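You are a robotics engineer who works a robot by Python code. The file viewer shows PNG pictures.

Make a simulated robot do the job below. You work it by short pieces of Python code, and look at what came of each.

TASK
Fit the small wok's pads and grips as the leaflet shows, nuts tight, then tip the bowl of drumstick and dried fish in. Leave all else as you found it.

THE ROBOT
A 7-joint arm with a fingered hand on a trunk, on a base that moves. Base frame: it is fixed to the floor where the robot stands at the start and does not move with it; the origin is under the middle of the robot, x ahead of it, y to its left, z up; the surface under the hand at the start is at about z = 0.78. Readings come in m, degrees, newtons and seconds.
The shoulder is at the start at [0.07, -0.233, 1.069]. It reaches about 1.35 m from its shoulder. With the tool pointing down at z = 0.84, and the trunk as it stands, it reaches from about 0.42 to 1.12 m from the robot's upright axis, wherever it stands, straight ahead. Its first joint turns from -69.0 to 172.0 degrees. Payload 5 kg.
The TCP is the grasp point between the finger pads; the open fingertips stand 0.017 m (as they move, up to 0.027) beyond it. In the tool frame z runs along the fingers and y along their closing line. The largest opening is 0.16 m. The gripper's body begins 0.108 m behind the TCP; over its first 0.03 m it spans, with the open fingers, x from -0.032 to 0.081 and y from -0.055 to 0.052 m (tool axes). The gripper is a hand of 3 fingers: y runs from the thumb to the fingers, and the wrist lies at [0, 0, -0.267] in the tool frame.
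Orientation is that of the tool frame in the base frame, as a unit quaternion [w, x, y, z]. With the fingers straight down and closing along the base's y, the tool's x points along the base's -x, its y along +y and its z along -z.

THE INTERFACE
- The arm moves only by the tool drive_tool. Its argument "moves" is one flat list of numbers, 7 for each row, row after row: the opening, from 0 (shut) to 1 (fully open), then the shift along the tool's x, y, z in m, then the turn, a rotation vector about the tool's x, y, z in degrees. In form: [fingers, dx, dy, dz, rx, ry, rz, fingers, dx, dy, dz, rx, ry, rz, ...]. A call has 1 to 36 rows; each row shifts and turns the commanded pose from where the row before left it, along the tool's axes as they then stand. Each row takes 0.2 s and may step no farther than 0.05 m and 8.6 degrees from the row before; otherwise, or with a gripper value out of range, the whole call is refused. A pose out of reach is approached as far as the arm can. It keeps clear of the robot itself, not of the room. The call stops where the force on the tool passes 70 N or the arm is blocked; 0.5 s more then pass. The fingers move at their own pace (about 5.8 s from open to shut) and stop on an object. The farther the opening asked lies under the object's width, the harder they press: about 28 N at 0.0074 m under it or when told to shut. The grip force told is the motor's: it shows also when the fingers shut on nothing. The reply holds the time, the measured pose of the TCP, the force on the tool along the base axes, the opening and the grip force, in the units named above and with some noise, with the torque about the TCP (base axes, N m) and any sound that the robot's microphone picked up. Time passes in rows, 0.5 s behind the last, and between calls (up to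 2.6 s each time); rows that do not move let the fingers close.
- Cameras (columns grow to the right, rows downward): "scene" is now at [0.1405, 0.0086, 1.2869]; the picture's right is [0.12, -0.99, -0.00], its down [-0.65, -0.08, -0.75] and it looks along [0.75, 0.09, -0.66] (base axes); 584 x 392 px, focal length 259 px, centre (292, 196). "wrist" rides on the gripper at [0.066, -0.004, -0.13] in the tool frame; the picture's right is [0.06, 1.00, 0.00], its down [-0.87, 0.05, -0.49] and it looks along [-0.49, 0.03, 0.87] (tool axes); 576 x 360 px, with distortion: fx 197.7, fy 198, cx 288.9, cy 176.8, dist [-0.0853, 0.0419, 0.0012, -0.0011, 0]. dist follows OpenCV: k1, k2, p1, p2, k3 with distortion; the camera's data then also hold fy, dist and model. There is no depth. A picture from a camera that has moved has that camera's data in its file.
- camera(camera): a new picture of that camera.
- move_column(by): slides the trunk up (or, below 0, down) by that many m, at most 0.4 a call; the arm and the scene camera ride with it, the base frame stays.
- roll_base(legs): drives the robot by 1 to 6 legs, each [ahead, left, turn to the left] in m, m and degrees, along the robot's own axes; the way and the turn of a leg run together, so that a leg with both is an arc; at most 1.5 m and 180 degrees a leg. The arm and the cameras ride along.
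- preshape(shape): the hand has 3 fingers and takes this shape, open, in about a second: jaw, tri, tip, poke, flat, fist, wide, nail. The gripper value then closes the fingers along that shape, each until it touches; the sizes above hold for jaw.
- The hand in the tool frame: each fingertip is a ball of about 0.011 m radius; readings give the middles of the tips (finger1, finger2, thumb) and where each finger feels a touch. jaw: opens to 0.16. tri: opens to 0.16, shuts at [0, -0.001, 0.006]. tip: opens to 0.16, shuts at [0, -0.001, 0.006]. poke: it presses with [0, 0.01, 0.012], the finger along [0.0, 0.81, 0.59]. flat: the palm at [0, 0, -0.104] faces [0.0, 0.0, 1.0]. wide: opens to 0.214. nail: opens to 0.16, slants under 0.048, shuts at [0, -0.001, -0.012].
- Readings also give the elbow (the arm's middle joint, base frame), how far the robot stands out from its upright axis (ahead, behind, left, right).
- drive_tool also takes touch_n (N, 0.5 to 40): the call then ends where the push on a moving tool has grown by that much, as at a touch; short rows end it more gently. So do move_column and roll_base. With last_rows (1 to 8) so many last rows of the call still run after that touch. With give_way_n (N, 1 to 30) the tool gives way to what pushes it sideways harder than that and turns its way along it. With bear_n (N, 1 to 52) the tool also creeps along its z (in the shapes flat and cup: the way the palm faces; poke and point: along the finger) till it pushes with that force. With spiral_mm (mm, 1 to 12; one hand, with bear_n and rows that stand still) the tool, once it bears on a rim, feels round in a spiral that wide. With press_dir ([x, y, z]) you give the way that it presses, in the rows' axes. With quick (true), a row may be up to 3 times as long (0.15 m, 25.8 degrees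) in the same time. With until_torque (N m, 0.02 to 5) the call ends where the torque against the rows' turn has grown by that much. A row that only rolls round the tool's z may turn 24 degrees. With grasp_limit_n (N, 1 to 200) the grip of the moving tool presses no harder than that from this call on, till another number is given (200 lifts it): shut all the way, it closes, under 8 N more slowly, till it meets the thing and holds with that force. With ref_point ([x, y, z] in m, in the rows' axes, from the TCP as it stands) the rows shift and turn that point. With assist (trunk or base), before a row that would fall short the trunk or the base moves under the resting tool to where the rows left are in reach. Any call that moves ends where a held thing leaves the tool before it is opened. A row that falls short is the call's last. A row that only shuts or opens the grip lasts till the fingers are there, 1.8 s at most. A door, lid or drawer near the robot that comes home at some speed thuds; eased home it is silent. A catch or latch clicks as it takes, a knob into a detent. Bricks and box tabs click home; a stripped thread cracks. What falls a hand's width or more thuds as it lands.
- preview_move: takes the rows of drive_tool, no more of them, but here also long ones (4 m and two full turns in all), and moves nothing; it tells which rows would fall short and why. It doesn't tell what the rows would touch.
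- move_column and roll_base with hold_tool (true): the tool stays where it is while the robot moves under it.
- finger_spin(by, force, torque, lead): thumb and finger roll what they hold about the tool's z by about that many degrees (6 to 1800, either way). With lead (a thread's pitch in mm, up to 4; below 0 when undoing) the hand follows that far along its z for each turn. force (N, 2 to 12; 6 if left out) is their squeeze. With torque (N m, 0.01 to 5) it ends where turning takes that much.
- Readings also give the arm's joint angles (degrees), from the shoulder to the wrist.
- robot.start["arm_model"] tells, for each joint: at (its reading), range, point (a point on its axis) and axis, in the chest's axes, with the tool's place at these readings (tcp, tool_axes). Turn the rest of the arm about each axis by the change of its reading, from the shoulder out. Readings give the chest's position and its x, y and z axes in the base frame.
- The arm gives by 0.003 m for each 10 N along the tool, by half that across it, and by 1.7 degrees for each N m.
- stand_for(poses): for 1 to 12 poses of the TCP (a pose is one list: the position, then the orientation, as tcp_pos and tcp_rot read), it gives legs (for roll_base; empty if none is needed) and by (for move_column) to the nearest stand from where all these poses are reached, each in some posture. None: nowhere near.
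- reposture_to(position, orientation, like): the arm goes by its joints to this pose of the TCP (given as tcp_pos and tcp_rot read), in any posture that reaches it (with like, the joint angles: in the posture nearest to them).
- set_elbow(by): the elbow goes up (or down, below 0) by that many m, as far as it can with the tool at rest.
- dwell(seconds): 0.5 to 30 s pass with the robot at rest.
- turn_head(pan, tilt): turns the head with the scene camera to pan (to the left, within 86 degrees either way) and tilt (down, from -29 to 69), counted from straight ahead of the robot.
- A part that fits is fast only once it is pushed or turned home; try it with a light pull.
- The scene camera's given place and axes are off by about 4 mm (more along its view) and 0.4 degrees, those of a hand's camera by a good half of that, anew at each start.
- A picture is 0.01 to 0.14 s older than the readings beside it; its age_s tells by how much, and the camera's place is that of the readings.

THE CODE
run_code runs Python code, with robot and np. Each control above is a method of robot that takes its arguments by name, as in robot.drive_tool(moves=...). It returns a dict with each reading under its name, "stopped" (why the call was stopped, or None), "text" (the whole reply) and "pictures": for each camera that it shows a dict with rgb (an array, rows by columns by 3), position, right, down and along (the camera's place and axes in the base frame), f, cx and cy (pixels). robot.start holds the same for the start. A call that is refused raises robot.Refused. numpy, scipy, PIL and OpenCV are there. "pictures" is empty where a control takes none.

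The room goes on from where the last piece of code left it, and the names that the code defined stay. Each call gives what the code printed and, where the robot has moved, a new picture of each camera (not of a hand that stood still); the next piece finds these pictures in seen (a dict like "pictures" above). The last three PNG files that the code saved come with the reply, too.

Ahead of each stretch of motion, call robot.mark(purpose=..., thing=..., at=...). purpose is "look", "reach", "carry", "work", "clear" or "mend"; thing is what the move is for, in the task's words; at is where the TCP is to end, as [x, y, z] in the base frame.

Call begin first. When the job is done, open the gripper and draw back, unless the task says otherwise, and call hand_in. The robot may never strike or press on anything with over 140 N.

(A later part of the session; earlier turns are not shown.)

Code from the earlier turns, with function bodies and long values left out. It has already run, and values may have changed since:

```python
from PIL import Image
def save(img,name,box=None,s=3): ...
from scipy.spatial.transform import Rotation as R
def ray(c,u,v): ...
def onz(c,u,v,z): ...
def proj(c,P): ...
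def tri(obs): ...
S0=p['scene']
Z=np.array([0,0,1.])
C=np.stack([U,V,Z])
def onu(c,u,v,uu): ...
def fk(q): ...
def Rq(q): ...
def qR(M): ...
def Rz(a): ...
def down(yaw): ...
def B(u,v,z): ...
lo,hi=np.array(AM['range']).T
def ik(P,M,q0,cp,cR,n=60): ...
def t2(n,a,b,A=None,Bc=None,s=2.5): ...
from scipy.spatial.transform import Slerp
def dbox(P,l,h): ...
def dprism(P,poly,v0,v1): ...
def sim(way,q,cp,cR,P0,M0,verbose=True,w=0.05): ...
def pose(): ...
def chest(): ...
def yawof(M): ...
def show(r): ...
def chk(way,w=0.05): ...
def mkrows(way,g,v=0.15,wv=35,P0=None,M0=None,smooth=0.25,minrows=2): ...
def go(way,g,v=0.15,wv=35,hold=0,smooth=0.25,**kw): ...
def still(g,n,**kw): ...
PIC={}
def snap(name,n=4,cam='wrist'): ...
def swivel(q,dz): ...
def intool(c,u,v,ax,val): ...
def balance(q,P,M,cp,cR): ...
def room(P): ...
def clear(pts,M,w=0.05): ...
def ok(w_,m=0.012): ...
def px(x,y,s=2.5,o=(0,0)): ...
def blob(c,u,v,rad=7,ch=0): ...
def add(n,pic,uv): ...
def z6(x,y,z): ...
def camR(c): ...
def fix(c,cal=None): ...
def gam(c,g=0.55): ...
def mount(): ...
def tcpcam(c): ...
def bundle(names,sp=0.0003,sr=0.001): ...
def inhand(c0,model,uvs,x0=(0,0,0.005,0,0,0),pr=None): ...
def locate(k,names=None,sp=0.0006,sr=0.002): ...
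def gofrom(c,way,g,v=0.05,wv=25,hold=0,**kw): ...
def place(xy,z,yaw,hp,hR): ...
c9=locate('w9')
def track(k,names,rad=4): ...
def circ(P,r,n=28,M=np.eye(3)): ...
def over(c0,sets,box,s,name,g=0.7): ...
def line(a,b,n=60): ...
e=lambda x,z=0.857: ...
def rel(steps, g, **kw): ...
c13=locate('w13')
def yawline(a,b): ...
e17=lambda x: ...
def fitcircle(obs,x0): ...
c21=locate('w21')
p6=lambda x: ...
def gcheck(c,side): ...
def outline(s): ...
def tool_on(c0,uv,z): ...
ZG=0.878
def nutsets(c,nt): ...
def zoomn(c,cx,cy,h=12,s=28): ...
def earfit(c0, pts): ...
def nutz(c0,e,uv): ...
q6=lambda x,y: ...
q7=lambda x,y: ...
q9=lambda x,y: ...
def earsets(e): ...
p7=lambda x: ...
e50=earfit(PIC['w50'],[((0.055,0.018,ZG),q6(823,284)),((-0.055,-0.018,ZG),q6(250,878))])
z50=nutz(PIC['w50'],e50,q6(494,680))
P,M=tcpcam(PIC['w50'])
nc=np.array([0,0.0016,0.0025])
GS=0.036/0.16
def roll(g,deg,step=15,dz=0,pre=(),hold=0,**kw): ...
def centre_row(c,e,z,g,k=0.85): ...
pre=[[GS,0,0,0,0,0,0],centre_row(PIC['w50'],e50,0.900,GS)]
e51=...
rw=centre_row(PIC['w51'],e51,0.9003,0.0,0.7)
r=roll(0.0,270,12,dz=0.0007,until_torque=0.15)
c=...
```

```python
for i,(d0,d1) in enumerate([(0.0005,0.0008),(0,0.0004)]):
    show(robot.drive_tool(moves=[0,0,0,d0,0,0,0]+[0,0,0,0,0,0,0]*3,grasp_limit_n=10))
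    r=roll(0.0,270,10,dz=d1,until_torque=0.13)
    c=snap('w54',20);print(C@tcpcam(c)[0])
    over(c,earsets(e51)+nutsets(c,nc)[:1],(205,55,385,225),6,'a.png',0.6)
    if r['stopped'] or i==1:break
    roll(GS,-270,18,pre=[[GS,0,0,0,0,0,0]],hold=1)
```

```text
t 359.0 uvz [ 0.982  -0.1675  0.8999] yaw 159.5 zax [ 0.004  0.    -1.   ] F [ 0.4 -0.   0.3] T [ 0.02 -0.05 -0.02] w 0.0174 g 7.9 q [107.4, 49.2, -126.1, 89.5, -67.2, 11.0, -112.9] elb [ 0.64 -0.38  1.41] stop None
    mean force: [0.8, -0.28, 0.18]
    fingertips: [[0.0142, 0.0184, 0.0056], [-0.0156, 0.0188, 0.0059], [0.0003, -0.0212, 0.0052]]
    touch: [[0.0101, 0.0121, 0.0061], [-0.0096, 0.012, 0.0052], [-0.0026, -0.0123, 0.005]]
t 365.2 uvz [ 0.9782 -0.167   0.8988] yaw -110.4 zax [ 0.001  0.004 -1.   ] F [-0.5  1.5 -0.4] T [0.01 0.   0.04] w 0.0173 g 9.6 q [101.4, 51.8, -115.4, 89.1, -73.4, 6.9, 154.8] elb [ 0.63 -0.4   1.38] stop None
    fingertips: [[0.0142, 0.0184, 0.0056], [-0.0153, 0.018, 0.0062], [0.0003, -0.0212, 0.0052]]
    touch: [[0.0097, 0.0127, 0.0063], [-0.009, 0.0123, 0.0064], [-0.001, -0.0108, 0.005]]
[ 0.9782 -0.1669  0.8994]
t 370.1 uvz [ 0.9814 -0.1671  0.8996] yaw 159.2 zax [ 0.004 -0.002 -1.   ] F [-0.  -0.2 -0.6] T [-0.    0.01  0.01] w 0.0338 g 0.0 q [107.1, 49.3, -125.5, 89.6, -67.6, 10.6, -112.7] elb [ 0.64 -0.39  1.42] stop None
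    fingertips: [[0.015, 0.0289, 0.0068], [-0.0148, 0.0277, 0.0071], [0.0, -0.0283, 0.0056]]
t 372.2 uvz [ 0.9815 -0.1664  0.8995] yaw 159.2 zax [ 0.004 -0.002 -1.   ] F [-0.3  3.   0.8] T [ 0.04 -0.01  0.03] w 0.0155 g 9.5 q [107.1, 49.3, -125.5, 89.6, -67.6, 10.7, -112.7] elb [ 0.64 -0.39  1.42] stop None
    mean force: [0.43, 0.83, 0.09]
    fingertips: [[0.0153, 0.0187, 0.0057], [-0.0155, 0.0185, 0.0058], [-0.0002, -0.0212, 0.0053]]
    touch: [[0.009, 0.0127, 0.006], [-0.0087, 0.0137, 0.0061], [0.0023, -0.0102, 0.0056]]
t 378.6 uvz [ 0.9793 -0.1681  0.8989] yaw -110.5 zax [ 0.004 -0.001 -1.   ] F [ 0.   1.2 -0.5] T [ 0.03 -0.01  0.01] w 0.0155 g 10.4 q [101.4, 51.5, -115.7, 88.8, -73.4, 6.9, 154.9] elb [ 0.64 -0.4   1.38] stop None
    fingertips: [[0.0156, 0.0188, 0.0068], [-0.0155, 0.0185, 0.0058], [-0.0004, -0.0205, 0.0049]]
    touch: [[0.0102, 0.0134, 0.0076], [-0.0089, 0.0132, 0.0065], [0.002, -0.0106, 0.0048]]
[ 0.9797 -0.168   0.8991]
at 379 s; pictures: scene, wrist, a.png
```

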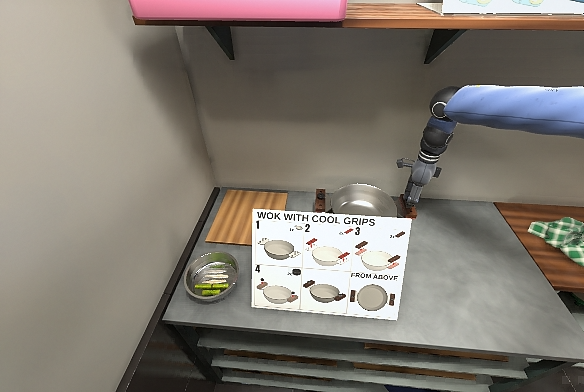

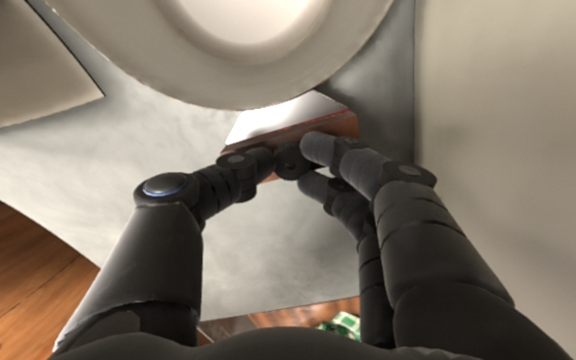

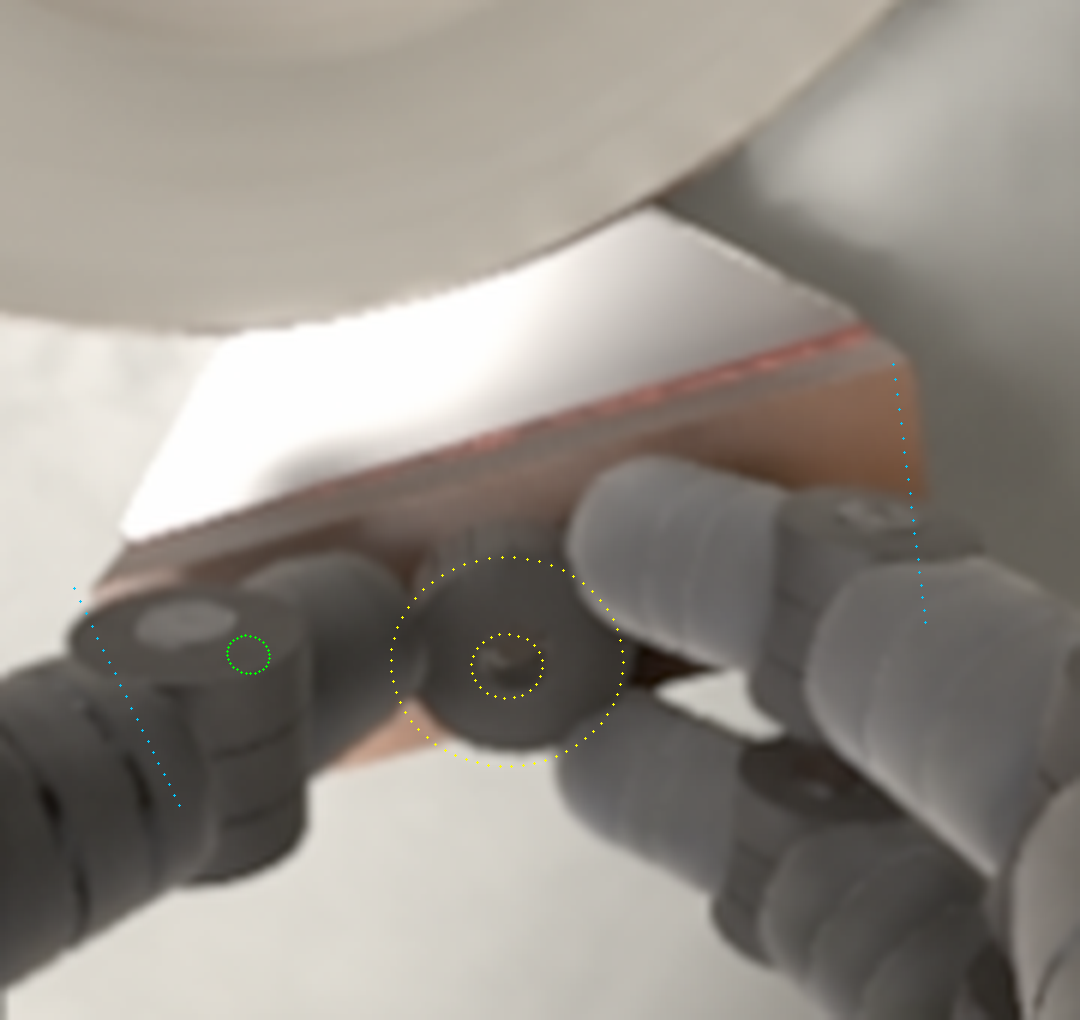

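```python
roll(GS,-270,18,pre=[[GS,0,0,0,0,0,0]],hold=1)
c=snap('w55',20);print(C@tcpcam(c)[0])
over(c,earsets(e51)+nutsets(c,nc)[:1],(205,55,385,225),6,'a.png',0.7)
show(robot.drive_tool(moves=[0,0,0,0.0007,0,0,0]+[0,0,0,0,0,0,0]*3,grasp_limit_n=13))
r=roll(0.0,240,7.5,dz=0.0004,until_torque=0.14)
c=snap('w56',20);print(C@tcpcam(c)[0])
over(c,earsets(e51)+nutsets(c,nc)[:1],(205,55,385,225),6,'b.png',0.6)
```

```text
t 383.9 uvz [ 0.9817 -0.1675  0.899 ] yaw 159.1 zax [ 0.002  0.    -1.   ] F [ 0.  -0.1  0.3] T [0.01 0.   0.02] w 0.0361 g 0.0 q [107.3, 49.2, -125.8, 89.4, -67.4, 11.1, -112.7] elb [ 0.64 -0.39  1.42] stop None
    fingertips: [[0.015, 0.0291, 0.0062], [-0.0147, 0.0286, 0.007], [-0.0006, -0.0304, 0.0047]]
[ 0.9821 -0.1676  0.8998]
t 385.9 uvz [ 0.9828 -0.1672  0.8979] yaw 159.1 zax [ 0.002  0.    -1.   ] F [1.2 1.6 0.2] T [ 0.01 -0.01  0.  ] w 0.0182 g 13.3 q [107.2, 49.2, -125.8, 89.3, -67.3, 11.0, -112.6] elb [ 0.64 -0.39  1.42] stop None
    mean force: [1.01, 0.54, 0.16]
    fingertips: [[0.0157, 0.0188, 0.0059], [-0.0158, 0.0169, 0.0065], [-0.0002, -0.0218, 0.0045]]
    touch: [[0.0107, 0.0126, 0.0057], [-0.0089, 0.0108, 0.0062], [-0.0005, -0.0123, 0.0045]]
t 391.2 uvz [ 0.9814 -0.1722  0.8975] yaw -3.9 zax [-0.002 -0.002 -1.   ] F [-0.5 -1.  -0.3] T [-0.03  0.01  0.06] w 0.0168 g 12.9 q [101.0, 51.7, -114.8, 88.3, -74.0, 6.8, 47.7] elb [ 0.64 -0.4   1.38] stop stopped in row 23: the torque grew by the amount asked; the commanded pose is now the measured one
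    fingertips: [[0.0149, 0.018, 0.0059], [-0.0158, 0.0169, 0.0065], [0.0007, -0.021, 0.0053]]
    touch: [[0.0099, 0.0115, 0.0056], [-0.0092, 0.0104, 0.0056], [-0.0003, -0.0115, 0.0047]]
    stopped in row 23: the torque grew by the amount asked; the commanded pose is now the measured one
[ 0.9808 -0.1707  0.8986]
at 391 s; pictures: scene, wrist, a.png, b.png
```

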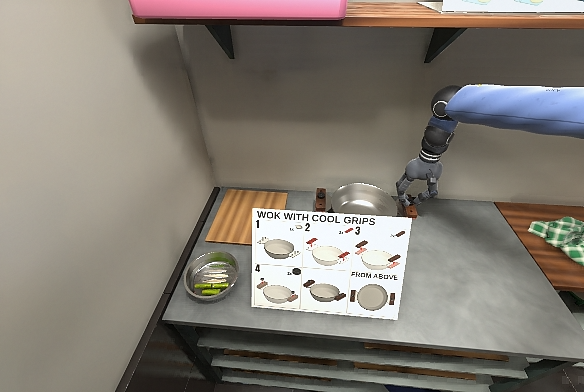

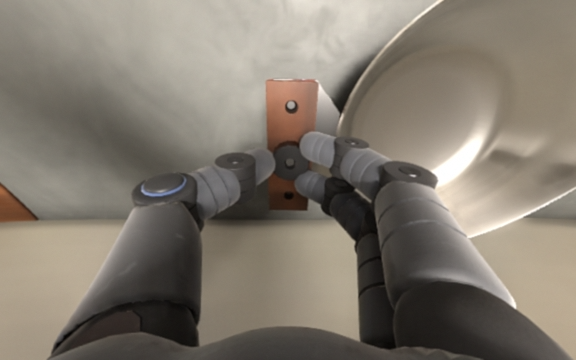

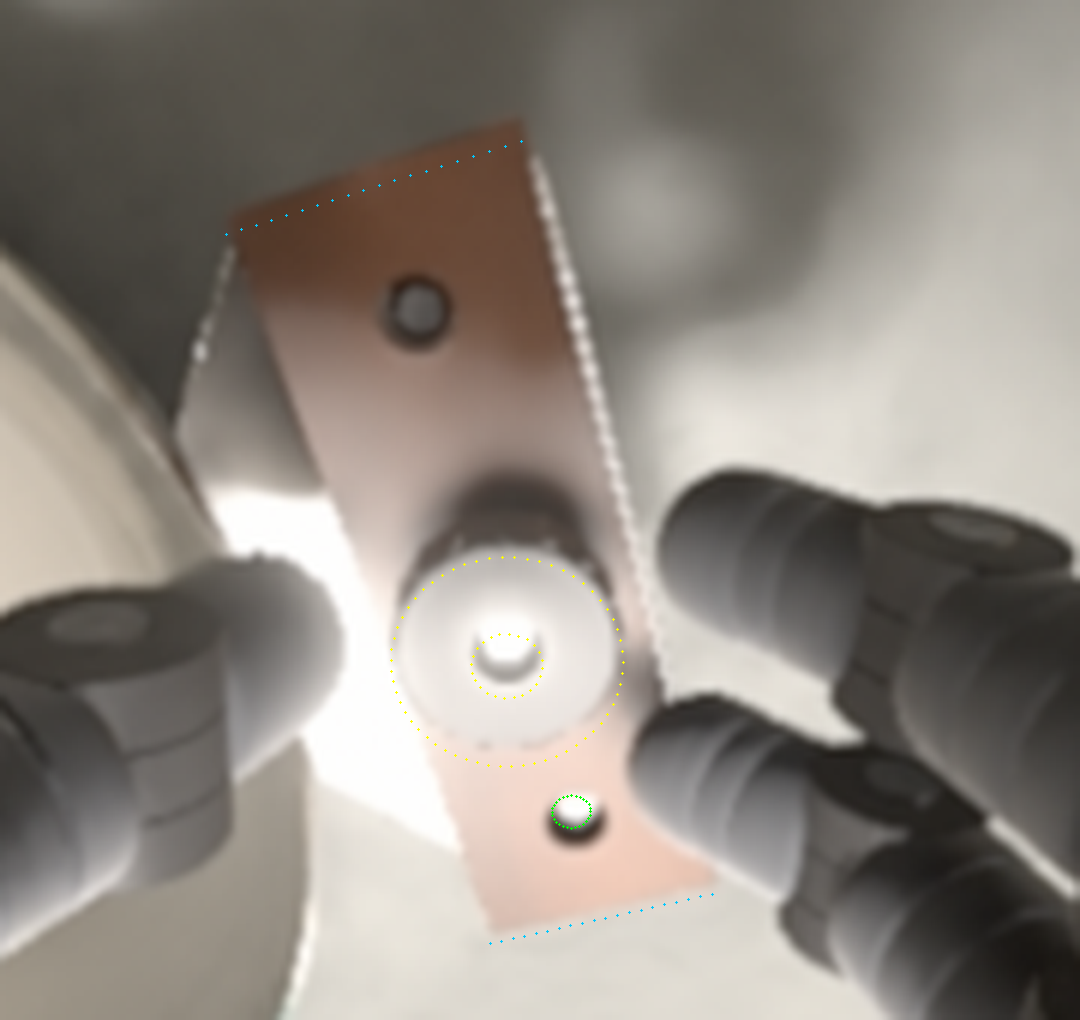

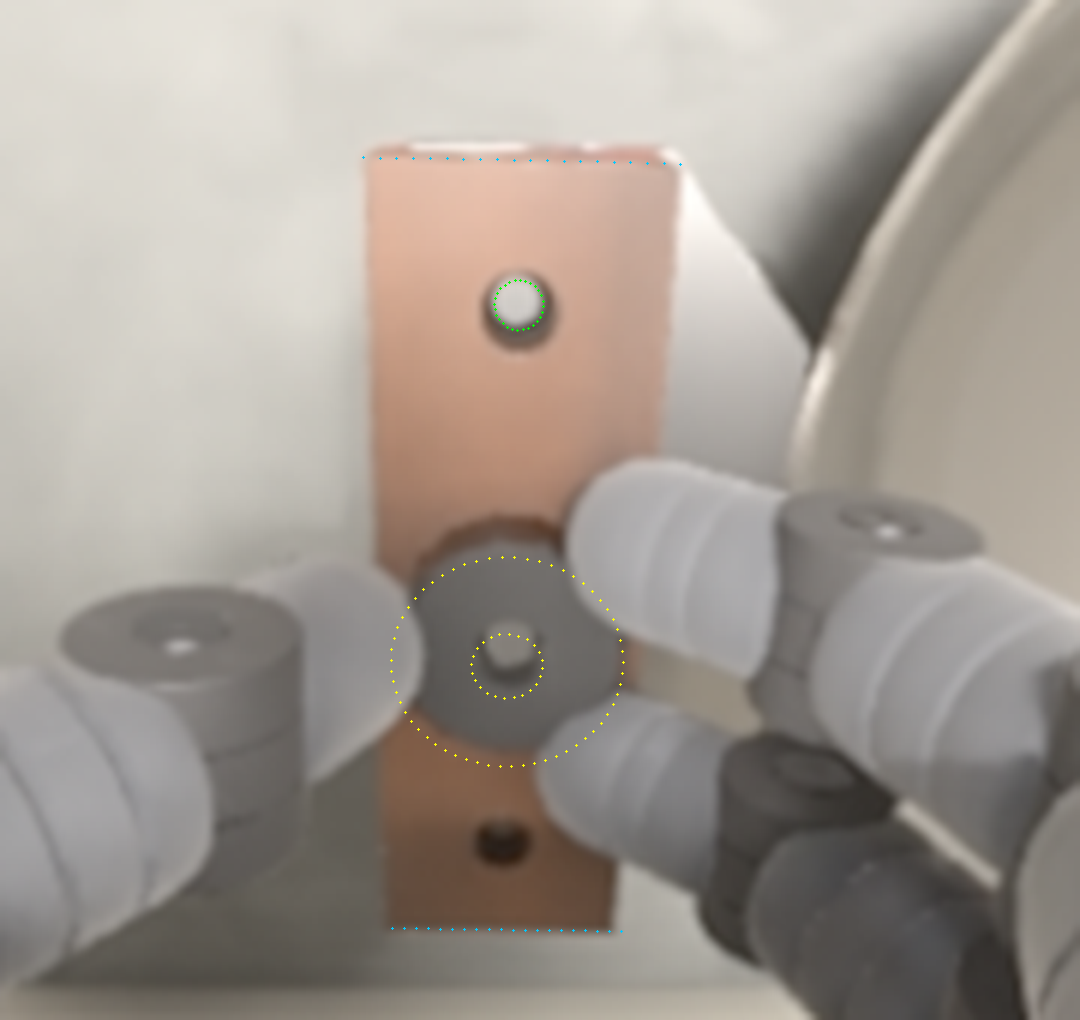

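```python
robot.mark(purpose="work",thing="second nut, nip it tight",at=list(B(0.981,-0.170,0.897)))
g=0.026/0.16
show(robot.drive_tool(moves=[g,0,0,0,0,0,0, g,0.0005,0,0.0011,0,0,0]+[0,0,0,0,0,0,0]*3,grasp_limit_n=22))
r=roll(0.0,56,2,until_torque=0.42)
c=snap('w57',20);print(C@tcpcam(c)[0])
over(c,earsets(e51)+nutsets(c,nc)[:1],(205,55,385,225),6,'a.png',0.6)
Image.fromarray(np.hstack([zoomn(PIC[k],289,160,24,10) for k in ('w43','w56','w57')])).save('b.png')
```

```text
t 393.9 uvz [ 0.9808 -0.1724  0.8961] yaw -4.3 zax [ 0.  0. -1.] F [-0.4 -2.2 -0.8] T [ 0.05  0.   -0.01] w 0.0156 g 17.8 q [100.9, 51.8, -114.8, 88.4, -74.0, 6.7, 47.9] elb [ 0.64 -0.4   1.38] stop None
    mean force: [-0.59, -1.38, 0.44]
    fingertips: [[0.0149, 0.018, 0.0059], [-0.0151, 0.0182, 0.0064], [0.0004, -0.0204, 0.0046]]
    touch: [[0.01, 0.011, 0.0054], [-0.0105, 0.011, 0.0062], [0.0, -0.0107, 0.0051]]
t 399.8 uvz [ 0.9788 -0.1722  0.8968] yaw -33.1 zax [-0.002 -0.004 -1.   ] F [-1.9  0.6 -0.2] T [0.02 0.09 0.3 ] w 0.0154 g 22.1 q [101.0, 51.7, -115.0, 88.4, -74.0, 6.8, 76.9] elb [ 0.63 -0.4   1.38] stop stopped in row 17: the torque grew by the amount asked; the commanded pose is now the measured one
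    fingertips: [[0.0154, 0.0172, 0.006], [-0.0151, 0.0182, 0.0064], [-0.0012, -0.0195, 0.0051]]
    touch: [[0.0102, 0.0119, 0.006], [-0.0106, 0.0116, 0.0059], [0.0017, -0.0118, 0.0056]]
    stopped in row 17: the torque grew by the amount asked; the commanded pose is now the measured one
[ 0.9785 -0.1713  0.8977]
at 400 s; pictures: scene, wrist, a.png, b.png
```

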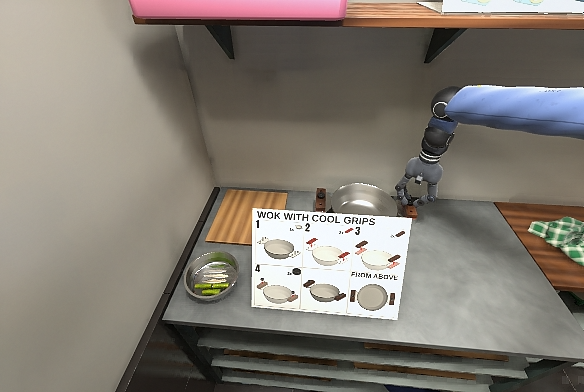

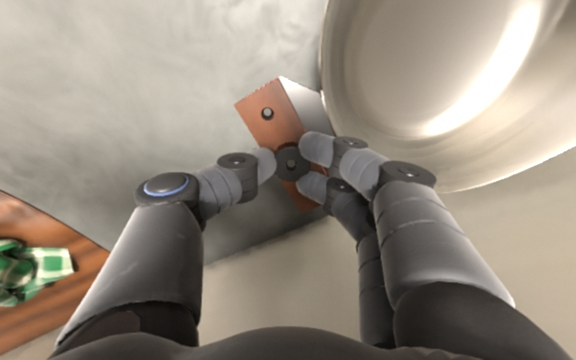

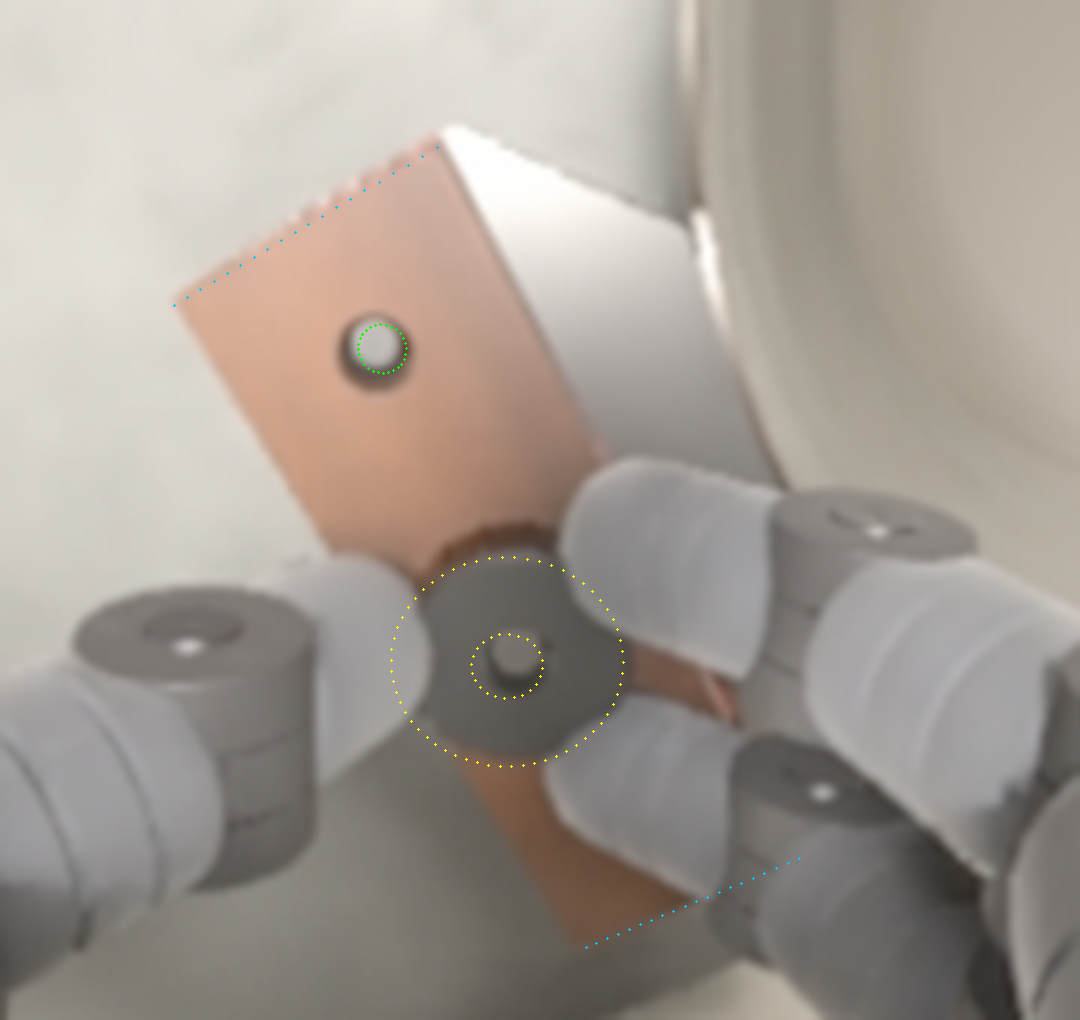

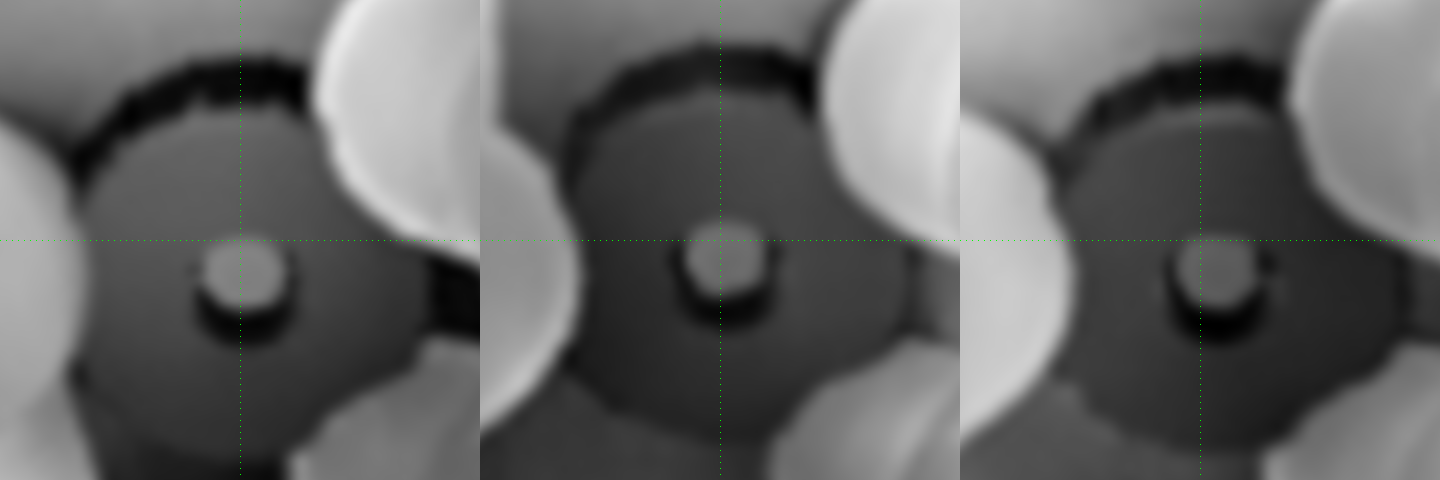

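```python
r=roll(0.0,16,2,hold=1,until_torque=0.32)
c=snap('w58',20);print(C@tcpcam(c)[0])
over(c,earsets(e51)+nutsets(c,nc)[:1],(205,55,385,225),6,'a.png',0.6)
Image.fromarray(np.hstack([zoomn(PIC[k],289,160,24,10) for k in ('w44','w57','w58')])).save('b.png')
```

```text
t 402.4 uvz [ 0.9779 -0.1733  0.8966] yaw -42.4 zax [-0.007 -0.003 -1.   ] F [-1.1 -2.3 -0.1] T [-0.05  0.08  0.5 ] w 0.0155 g 21.8 q [103.0, 51.2, -118.2, 88.8, -72.5, 8.2, 86.9] elb [ 0.64 -0.4   1.38] stop stopped in row 7: the torque grew by the amount asked; the commanded pose is now the measured one
    fingertips: [[0.0154, 0.0172, 0.006], [-0.0151, 0.0182, 0.0064], [-0.0012, -0.0195, 0.0051]]
    touch: [[0.0103, 0.0125, 0.0065], [-0.009, 0.0129, 0.0066], [0.0015, -0.0121, 0.0063]]
    stopped in row 7: the torque grew by the amount asked; the commanded pose is now the measured one
[ 0.977  -0.1711  0.8963]
at 402 s; pictures: scene, wrist, a.png, b.png
```

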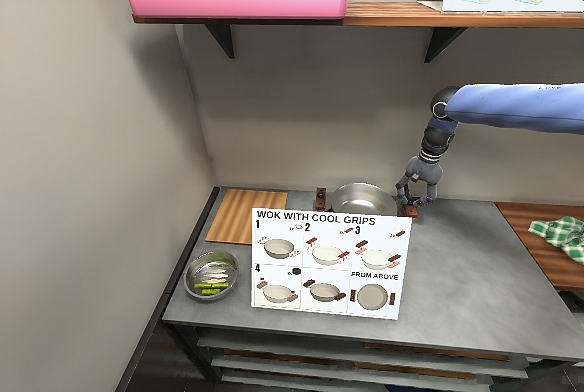

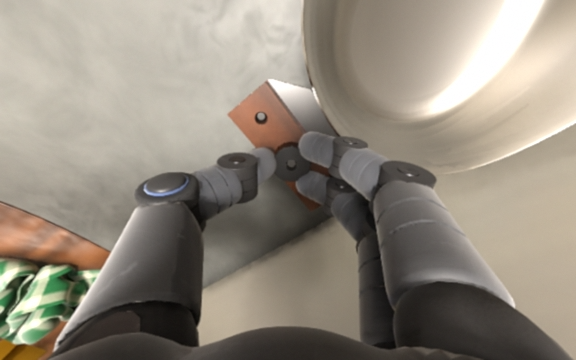

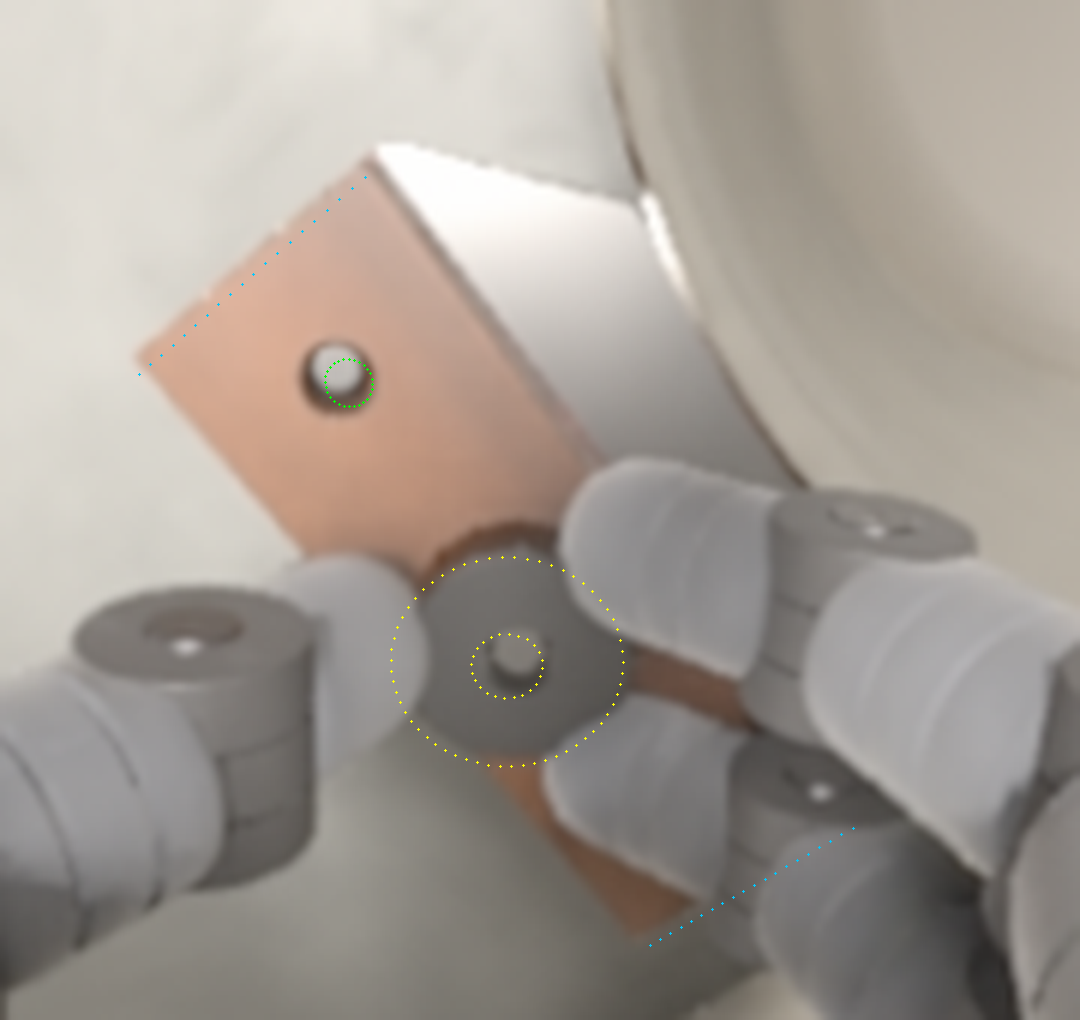

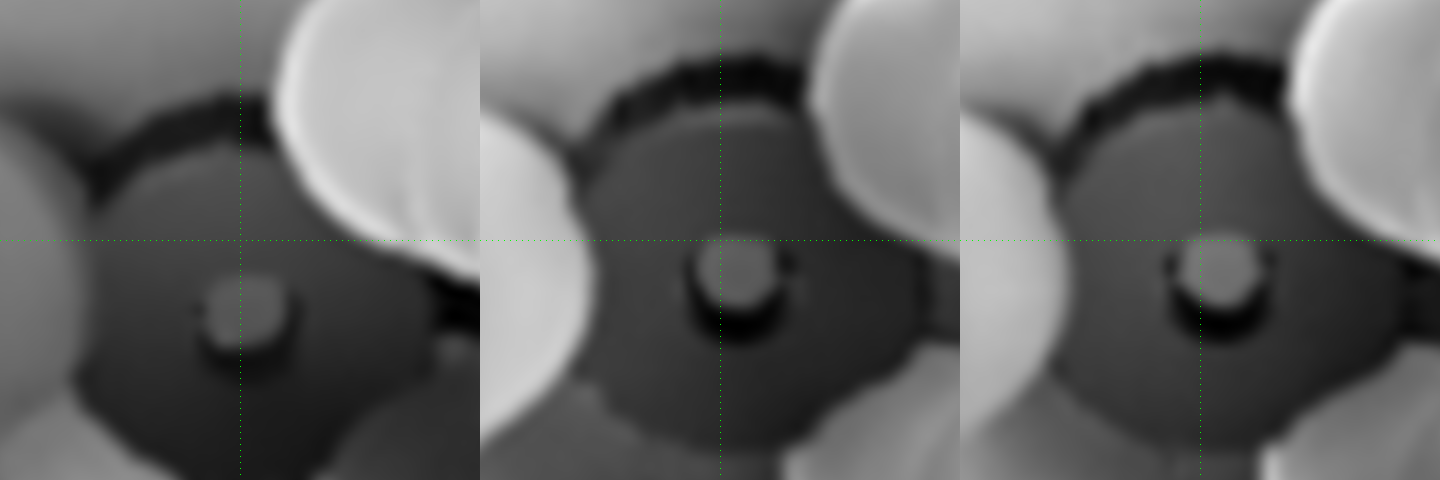

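```python
obs=[(fix(PIC['w2']),[px(*x) for x in [(665,130),(720,220),(850,275),(960,240),(1040,160),(1092,50)]]),
     (fix(PIC['w1']),[px(*x,8,(220,125)) for x in [(180,450),(550,172),(905,480),(550,782),(280,690),(800,265)]]),
     (fix(PIC['w4']),[px(*x,8,(150,210)) for x in [(180,346),(440,405),(700,565),(784,740),(680,893),(450,953)]]),
     (fix(c21),[px(*x) for x in [(1112,408),(1180,305),(1290,205),(1420,128),(1300,586),(1430,553)]])]
BW=fitcircle(obs,[0.67,0.485,0.83,0.08])
obs=[(fix(PIC['w16']),[px(*x) for x in [(700,238),(560,272),(470,350),(860,282),(447,520),(520,630),(690,685),(860,640),(950,570)]]),
     (fix(c13),[px(*x,6,(180,70)) for x in [(75,5),(300,140),(560,215),(800,235),(1050,205),(1300,128)]]),
     (fix(c9),[px(*x,6,(180,50)) for x in [(385,3),(560,50),(720,60),(880,48),(1040,3)]])]
WK=fitcircle(obs,[0.98,0,0.86,0.11])
sets=[circ(B(*BW[:3]),BW[3],120),circ(B(BW[0],BW[1],0.795),0.078,120),circ(B(BW[0],BW[1],0.781),0.068,120)]
over(PIC['w4'],sets,(150,210,290,345),8,'a.png')
over(c21,sets,(400,30,576,250),5,'b.png')
over(S0|{'rgb':S0['rgb'].astype(float)},sets,(220,140,300,200),14,'c.png')
for a,b in [((636,531),(636,710)),((632,584),(634,741))]:
    t=tri([(fix(c21),*px(*a)),(fix(PIC['w3']),*px(*b))]);print('cladding',C@t[0],t[1])
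```

```text
[0.6703 0.4881 0.8253 0.0843] [0.8 0.4 0.2 0.2 0.7 1.1 0.5 0.1 0.7 0.9 0.  0.6 0.2 1.  0.7 0.3 0.1 0.2 0.1 1.3 0.5 0.6 0.8 1.6]
[ 0.9827 -0.0029  0.8604  0.1236] [0.4 0.2 0.2 0.5 0.5 2.3 0.4 3.2 1.3 0.3 1.1 0.2 0.4 0.5 0.9 0.3 0.4 0.8 0.2 0.8]
cladding [0.9112 0.5989 0.7848] [array([0.1, 0. ]), array([-0.1, -0. ])]
cladding [0.9127 0.6305 0.7877] [array([-0.2, -0. ]), array([0.1, 0. ])]
at 402 s; pictures: a.png, b.png, c.png
```

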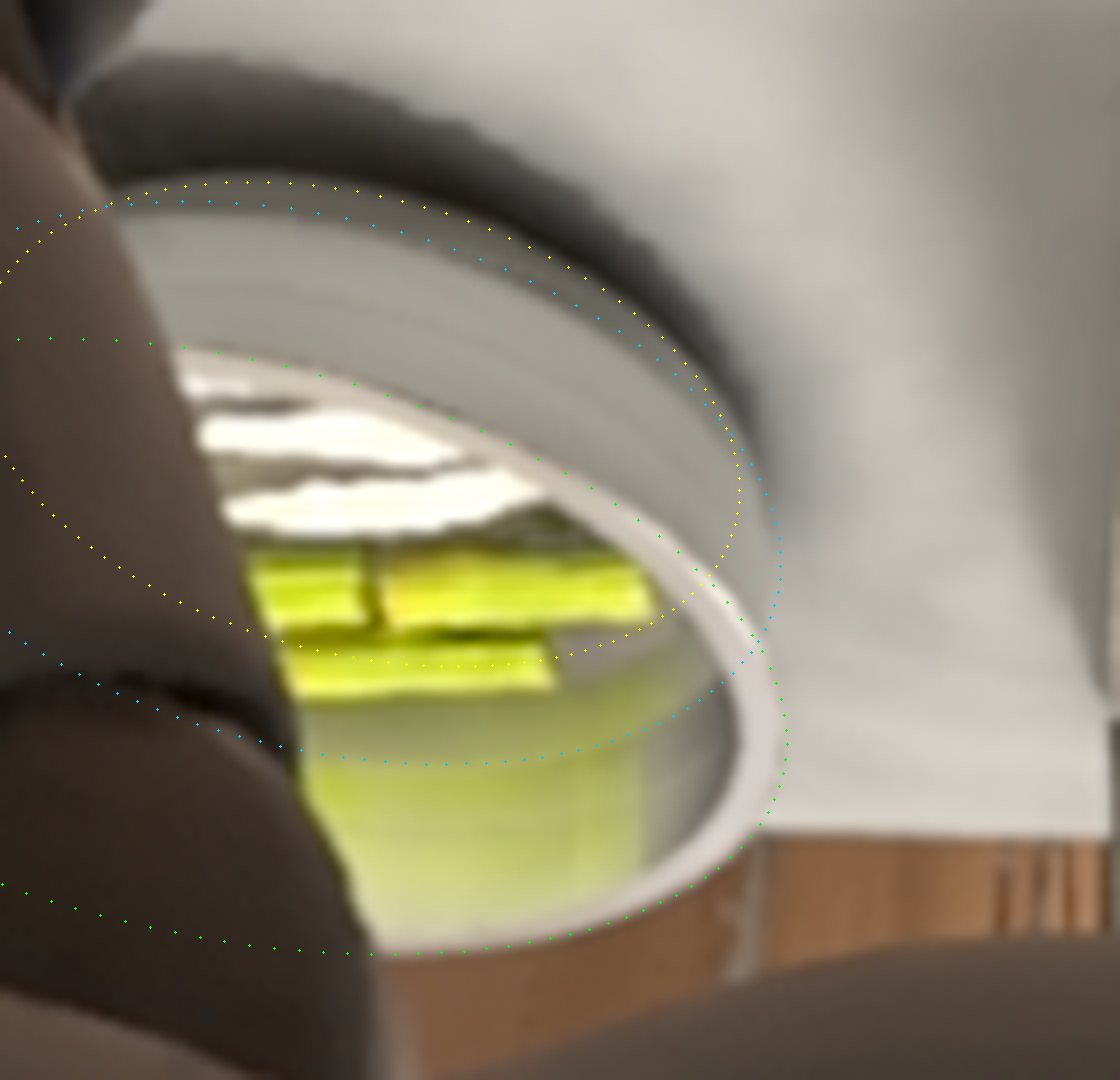

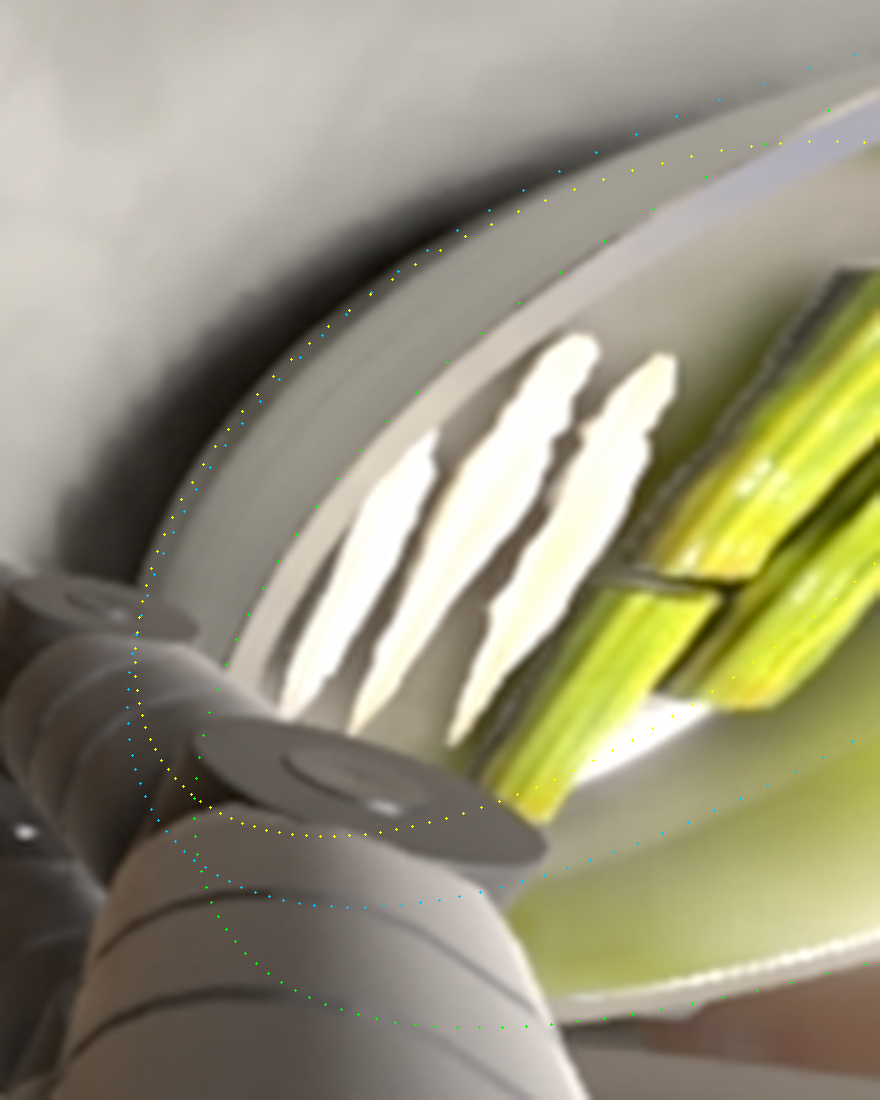

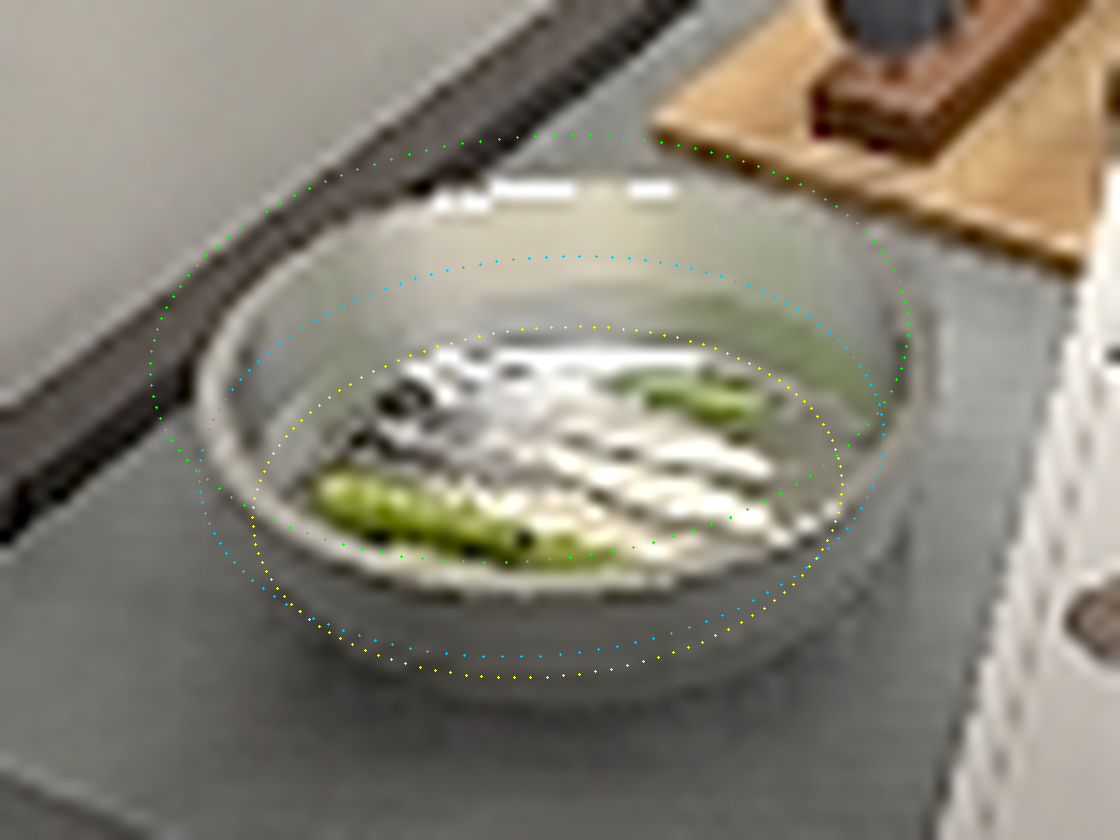

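```python
WALLV=0.625;WKC=np.array([0.984,-0.004]);BC=np.array([0.6703,0.4875]);ZB=0.809
def hv(a): return B(np.cos(np.radians(a)),np.sin(np.radians(a)),0)
def Mg(h,t):
    t=np.radians(t);z=np.sin(t)*hv(h)-np.cos(t)*Z;x=np.cos(t)*hv(h)+np.sin(t)*Z;return np.stack([x,np.cross(z,x),z],1)
GT=np.array([0,0,0.004])
def room2(P):
    d=room(P);d['counter']=dbox(P,[0.53,-2,0.7],[1.2,0.64,0.78])
    rr=np.linalg.norm(P[:,:2]-WKC,axis=1);d['wok']=np.hypot(rr-0.119,P[:,2]-0.858)-0.004
    d['gripL']=np.minimum(dbox(P,[0.93,0.14,0.85],[1.045,0.182,0.879]),dbox(P,[0.972,0.145,0.85],[1.003,0.176,0.896]))
    d['gripR']=np.minimum(dbox(P,[0.922,-0.19,0.85],[1.037,-0.148,0.879]),dbox(P,[0.964,-0.184,0.85],[0.995,-0.153,0.896]))
    return d
def body(pts,M,t,bowl,w=0.165):
    S=[];N=[]
    for n,a,b,rad in [('up',pts[1],pts[3],0.055),('elb',pts[3],pts[3],0.062),('fore',pts[3],pts[4],0.047),('w5',pts[4],pts[5],0.052),('wr',pts[5],pts[7]-0.17*M[:,2],0.04)]:
        for s in np.linspace(0,1,14): S.append(np.r_[a+s*(b-a),rad]);N.append(n)
    for n,x,rad in [('hand',(0,0.022,-0.135),0.037),('hand',(0,-0.022,-0.135),0.037),('cam',(0.066,0,-0.138),0.025)]+[('fing',(sx,sy*yy,zz),r_) for sx,sy in((-.015,1),(.015,1),(0,-1.02)) for yy,zz,r_ in((w/2+0.011,0.004,0.012),(w*0.42+0.03,-0.025,0.015),(w*0.25+0.048,-0.062,0.018),(w*0.12+0.046,-0.087,0.017))]:
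        S.append(np.r_[pts[7]+M@np.array(x),rad]);N.append(n)
    if bowl:
        Rb=M@Mg(0,t).T;G=pts[7]+M@GT
        for rr,zz in ((0.084,0.8255),(0.078,0.795),(0.069,0.78)):
            for x in circ(np.array([0,0,zz-ZB]),rr,24):S.append(np.r_[G+Rb@x,0]);N.append('bowl')
    S=np.array(S);out={}
    for k,d in room2(S[:,:3]@C.T).items():
        d=d-S[:,3]
        if k=='counter':d=d+np.array([n=='bowl' for n in N])
        i=d.argmin();out[k]=(round(float(d[i]),3),N[i])
    return out
def nullstep(q,gain=0.12):
    p_,ax,T=fk(q);J=np.array([np.r_[np.cross(ax[i],p_[7]-p_[i]),0.3*ax[i]] for i in range(7)]).T
    nv=np.linalg.svd(J)[2][-1];m=0.08*(hi-lo)
    g=np.maximum(0,lo+m-q)-np.maximum(0,q-(hi-m));return q+nv*np.clip((nv@g)*gain*4,-3,3)
def sim2(way,q,cp,cR,P0,M0,t,bowl,w=0.165,verbose=True,gain=0.12):
    worst={};q=np.array(q,float);em=0;dqm=0
    for P,M in way:
        n=max(1,int(np.linalg.norm(P-P0)/0.025),int(np.degrees(R.from_matrix(M@M0.T).magnitude())/7))
        sl=Slerp([0,1],R.from_matrix([M0,M]));seg={};es=0
        for s in np.linspace(0,1,n+1)[1:]:
            Mt=sl(s).as_matrix();q_,e,pts=ik(P0+s*(P-P0),Mt,nullstep(q,gain),cp,cR,12);es=max(es,e);dqm=max(dqm,np.abs(q_-q).max());q=q_
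            for k,d in body(pts,Mt,t,bowl,w).items():
                if k not in seg or d[0]<seg[k][0]:seg[k]=d
                if k not in worst or d[0]<worst[k][0]:worst[k]=d
        em=max(em,es)
        if verbose:print(np.round(C@P,3),np.round(q),'e%.4f'%es,'elb',np.round(C@pts[3],2),'w5',np.round(C@pts[4],2),{k:d for k,d in seg.items() if d[0]<0.045})
        P0,M0=P,M
    worst['err']=(em,dqm);return worst,q
def hold(u,v,z,h,t): M=Mg(h,t);return B(u,v,z)-M@GT,M
def pour(a,h,t,d,L):
    Rr=R.from_rotvec(np.cross(Z,hv(d))*np.radians(a)).as_matrix();M=Rr@Mg(h,t)
    return B(*L)-Rr@(0.08*hv(d)+(0.8255-ZB)*Z)-M@GT,M
def pourway(h,t,d,z0=0.975,z1=0.91,amax=130,off=(0,0)):
    xy=WKC-0.02*(C@hv(d))[:2]+off
    return [pour(a,h,t,d,(xy[0],xy[1],np.interp(a,[0,70,100,130],[z0,z1,z1,z1+0.015]))) for a in range(0,amax+1,10)]
cp,cR=chest();import time;t0=time.time()
qw=[107,35,-122,90,-67,12,-110]
for t in (35,45):
  for h,d in [(0,-35),(0,-50),(-20,-55),(-20,-70),(-35,-70),(-35,-85),(-50,-85),(-50,-100),(-65,-100)]:
    pw=pourway(h,t,d)
    _,q=sim2([pw[0]],qw,cp,cR,B(0.98,0.05,0.92),down(180),t,True,verbose=False)
    w_,q2=sim2(pw,q,cp,cR,*pw[0],t,True,verbose=False)
    print(t,h,d,np.round(q),np.round(q2),np.round(w_['err'],3),{k:v for k,v in w_.items() if k!='err' and v[0]<0.03})
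print(time.time()-t0)
```

```text
35 0 -35 [ 111.   41. -125.  125.  -62.  -33.  -94.] [  74.   38. -103.   44.  -16.  115.  -66.] [ 0.    36.942] {'back': (-0.081, 'w5')}
35 0 -50 [ 111.   39. -125.  122.  -61.  -32.  -94.] [ 56.  51. -71.  64. -20.  88. -75.] [ 0.    11.044] {'back': (0.018, 'w5'), 'gripR': (0.019, 'hand')}
35 -20 -55 [ 110.   29. -124.  117.  -75.  -27.  -66.] [ 63.  51. -79.  62. -29.  89. -73.] [ 0.    10.606] {'back': (0.007, 'w5'), 'gripR': (0.018, 'cam')}
35 -20 -70 [ 110.   28. -124.  113.  -74.  -26.  -68.] [ 49.  59. -76.  80.  27.  62. -43.] [ 0.    10.954] {'gripR': (0.0, 'cam')}
35 -35 -70 [ 110.   22. -125.  109.  -80.  -19.  -52.] [ 53.  59. -76.  76.  13.  70. -40.] [ 0.    11.413] {'back': (0.029, 'fing'), 'gripR': (0.007, 'cam')}
35 -35 -85 [ 109.   21. -125.  105.  -79.  -19.  -55.] [ 56.  64. -93.  89.  41.  41. -43.] [ 0.    11.939] {'gripR': (-0.01, 'cam')}
35 -50 -85 [ 109.   16. -126.   98.  -83.  -10.  -43.] [ 58.  64. -91.  87.  31.  49. -34.] [ 0.    12.279] {'gripR': (-0.006, 'cam')}
35 -50 -100 [ 108.   16. -126.   95.  -82.  -10.  -46.] [  62.   66. -105.   99.   48.   21.  -50.] [ 0.    12.146] {'gripR': (0.006, 'cam')}
35 -65 -100 [ 109.   11. -130.   87.  -84.    0.  -37.] [  64.   68. -104.   97.   40.   28.  -37.] [ 0.    12.992] {'back': (0.024, 'fing'), 'gripR': (0.004, 'cam')}
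45 0 -35 [ 110.   40. -128.  128.  -62.  -48.  -90.] [  87.   35. -127.   46.  -47.  115. -106.] [ 0.    15.356] {'leaf': (0.01, 'wr'), 'back': (-0.066, 'w5')}
45 0 -50 [ 109.   38. -127.  126.  -61.  -46.  -90.] [ 59.  56. -78.  72.  -4.  77. -61.] [ 0.    11.144] {'leaf': (0.022, 'wr'), 'back': (0.029, 'fing'), 'gripR': (0.027, 'cam')}
45 -20 -55 [ 109.   24. -128.  119.  -80.  -37.  -54.] [ 67.  56. -85.  70. -19.  79. -63.] [ 0.    10.715] {'back': (0.019, 'fing')}
45 -20 -70 [ 109.   23. -127.  116.  -79.  -36.  -58.] [ 61.  65. -92.  87.  26.  50. -45.] [ 0.    10.549] {'gripR': (0.008, 'cam')}
45 -35 -70 [ 110.   15. -130.  110.  -84.  -25.  -42.] [ 65.  63. -91.  83.  11.  60. -41.] [ 0.    10.661] {'gripR': (0.018, 'cam')}
45 -35 -85 [ 109.   16. -129.  106.  -84.  -26.  -46.] [  68.   68. -105.   97.   35.   29.  -47.] [ 0.    11.673] {'gripR': (0.009, 'cam')}
45 -50 -85 [ 111.    8. -134.   99.  -84.  -12.  -35.] [  71.   68. -104.   93.   25.   39.  -37.] [ 0.    12.446] {'gripR': (0.015, 'cam')}
45 -50 -100 [ 110.    9. -133.   95.  -84.  -13.  -39.] [  70.   69. -112.  106.   42.    9.  -53.] [ 0.    11.763] {'gripR': (0.025, 'cam')}
45 -65 -100 [ 110.    2. -139.   86.  -84.    1.  -32.] [  75.   71. -112.  103.   31.   19.  -40.] [ 0.    12.833] {'tray': (0.019, 'fore'), 'back': (0.025, 'fing')}
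1.1032567024230957
at 402 s; pictures: none, as the robot has not moved
```

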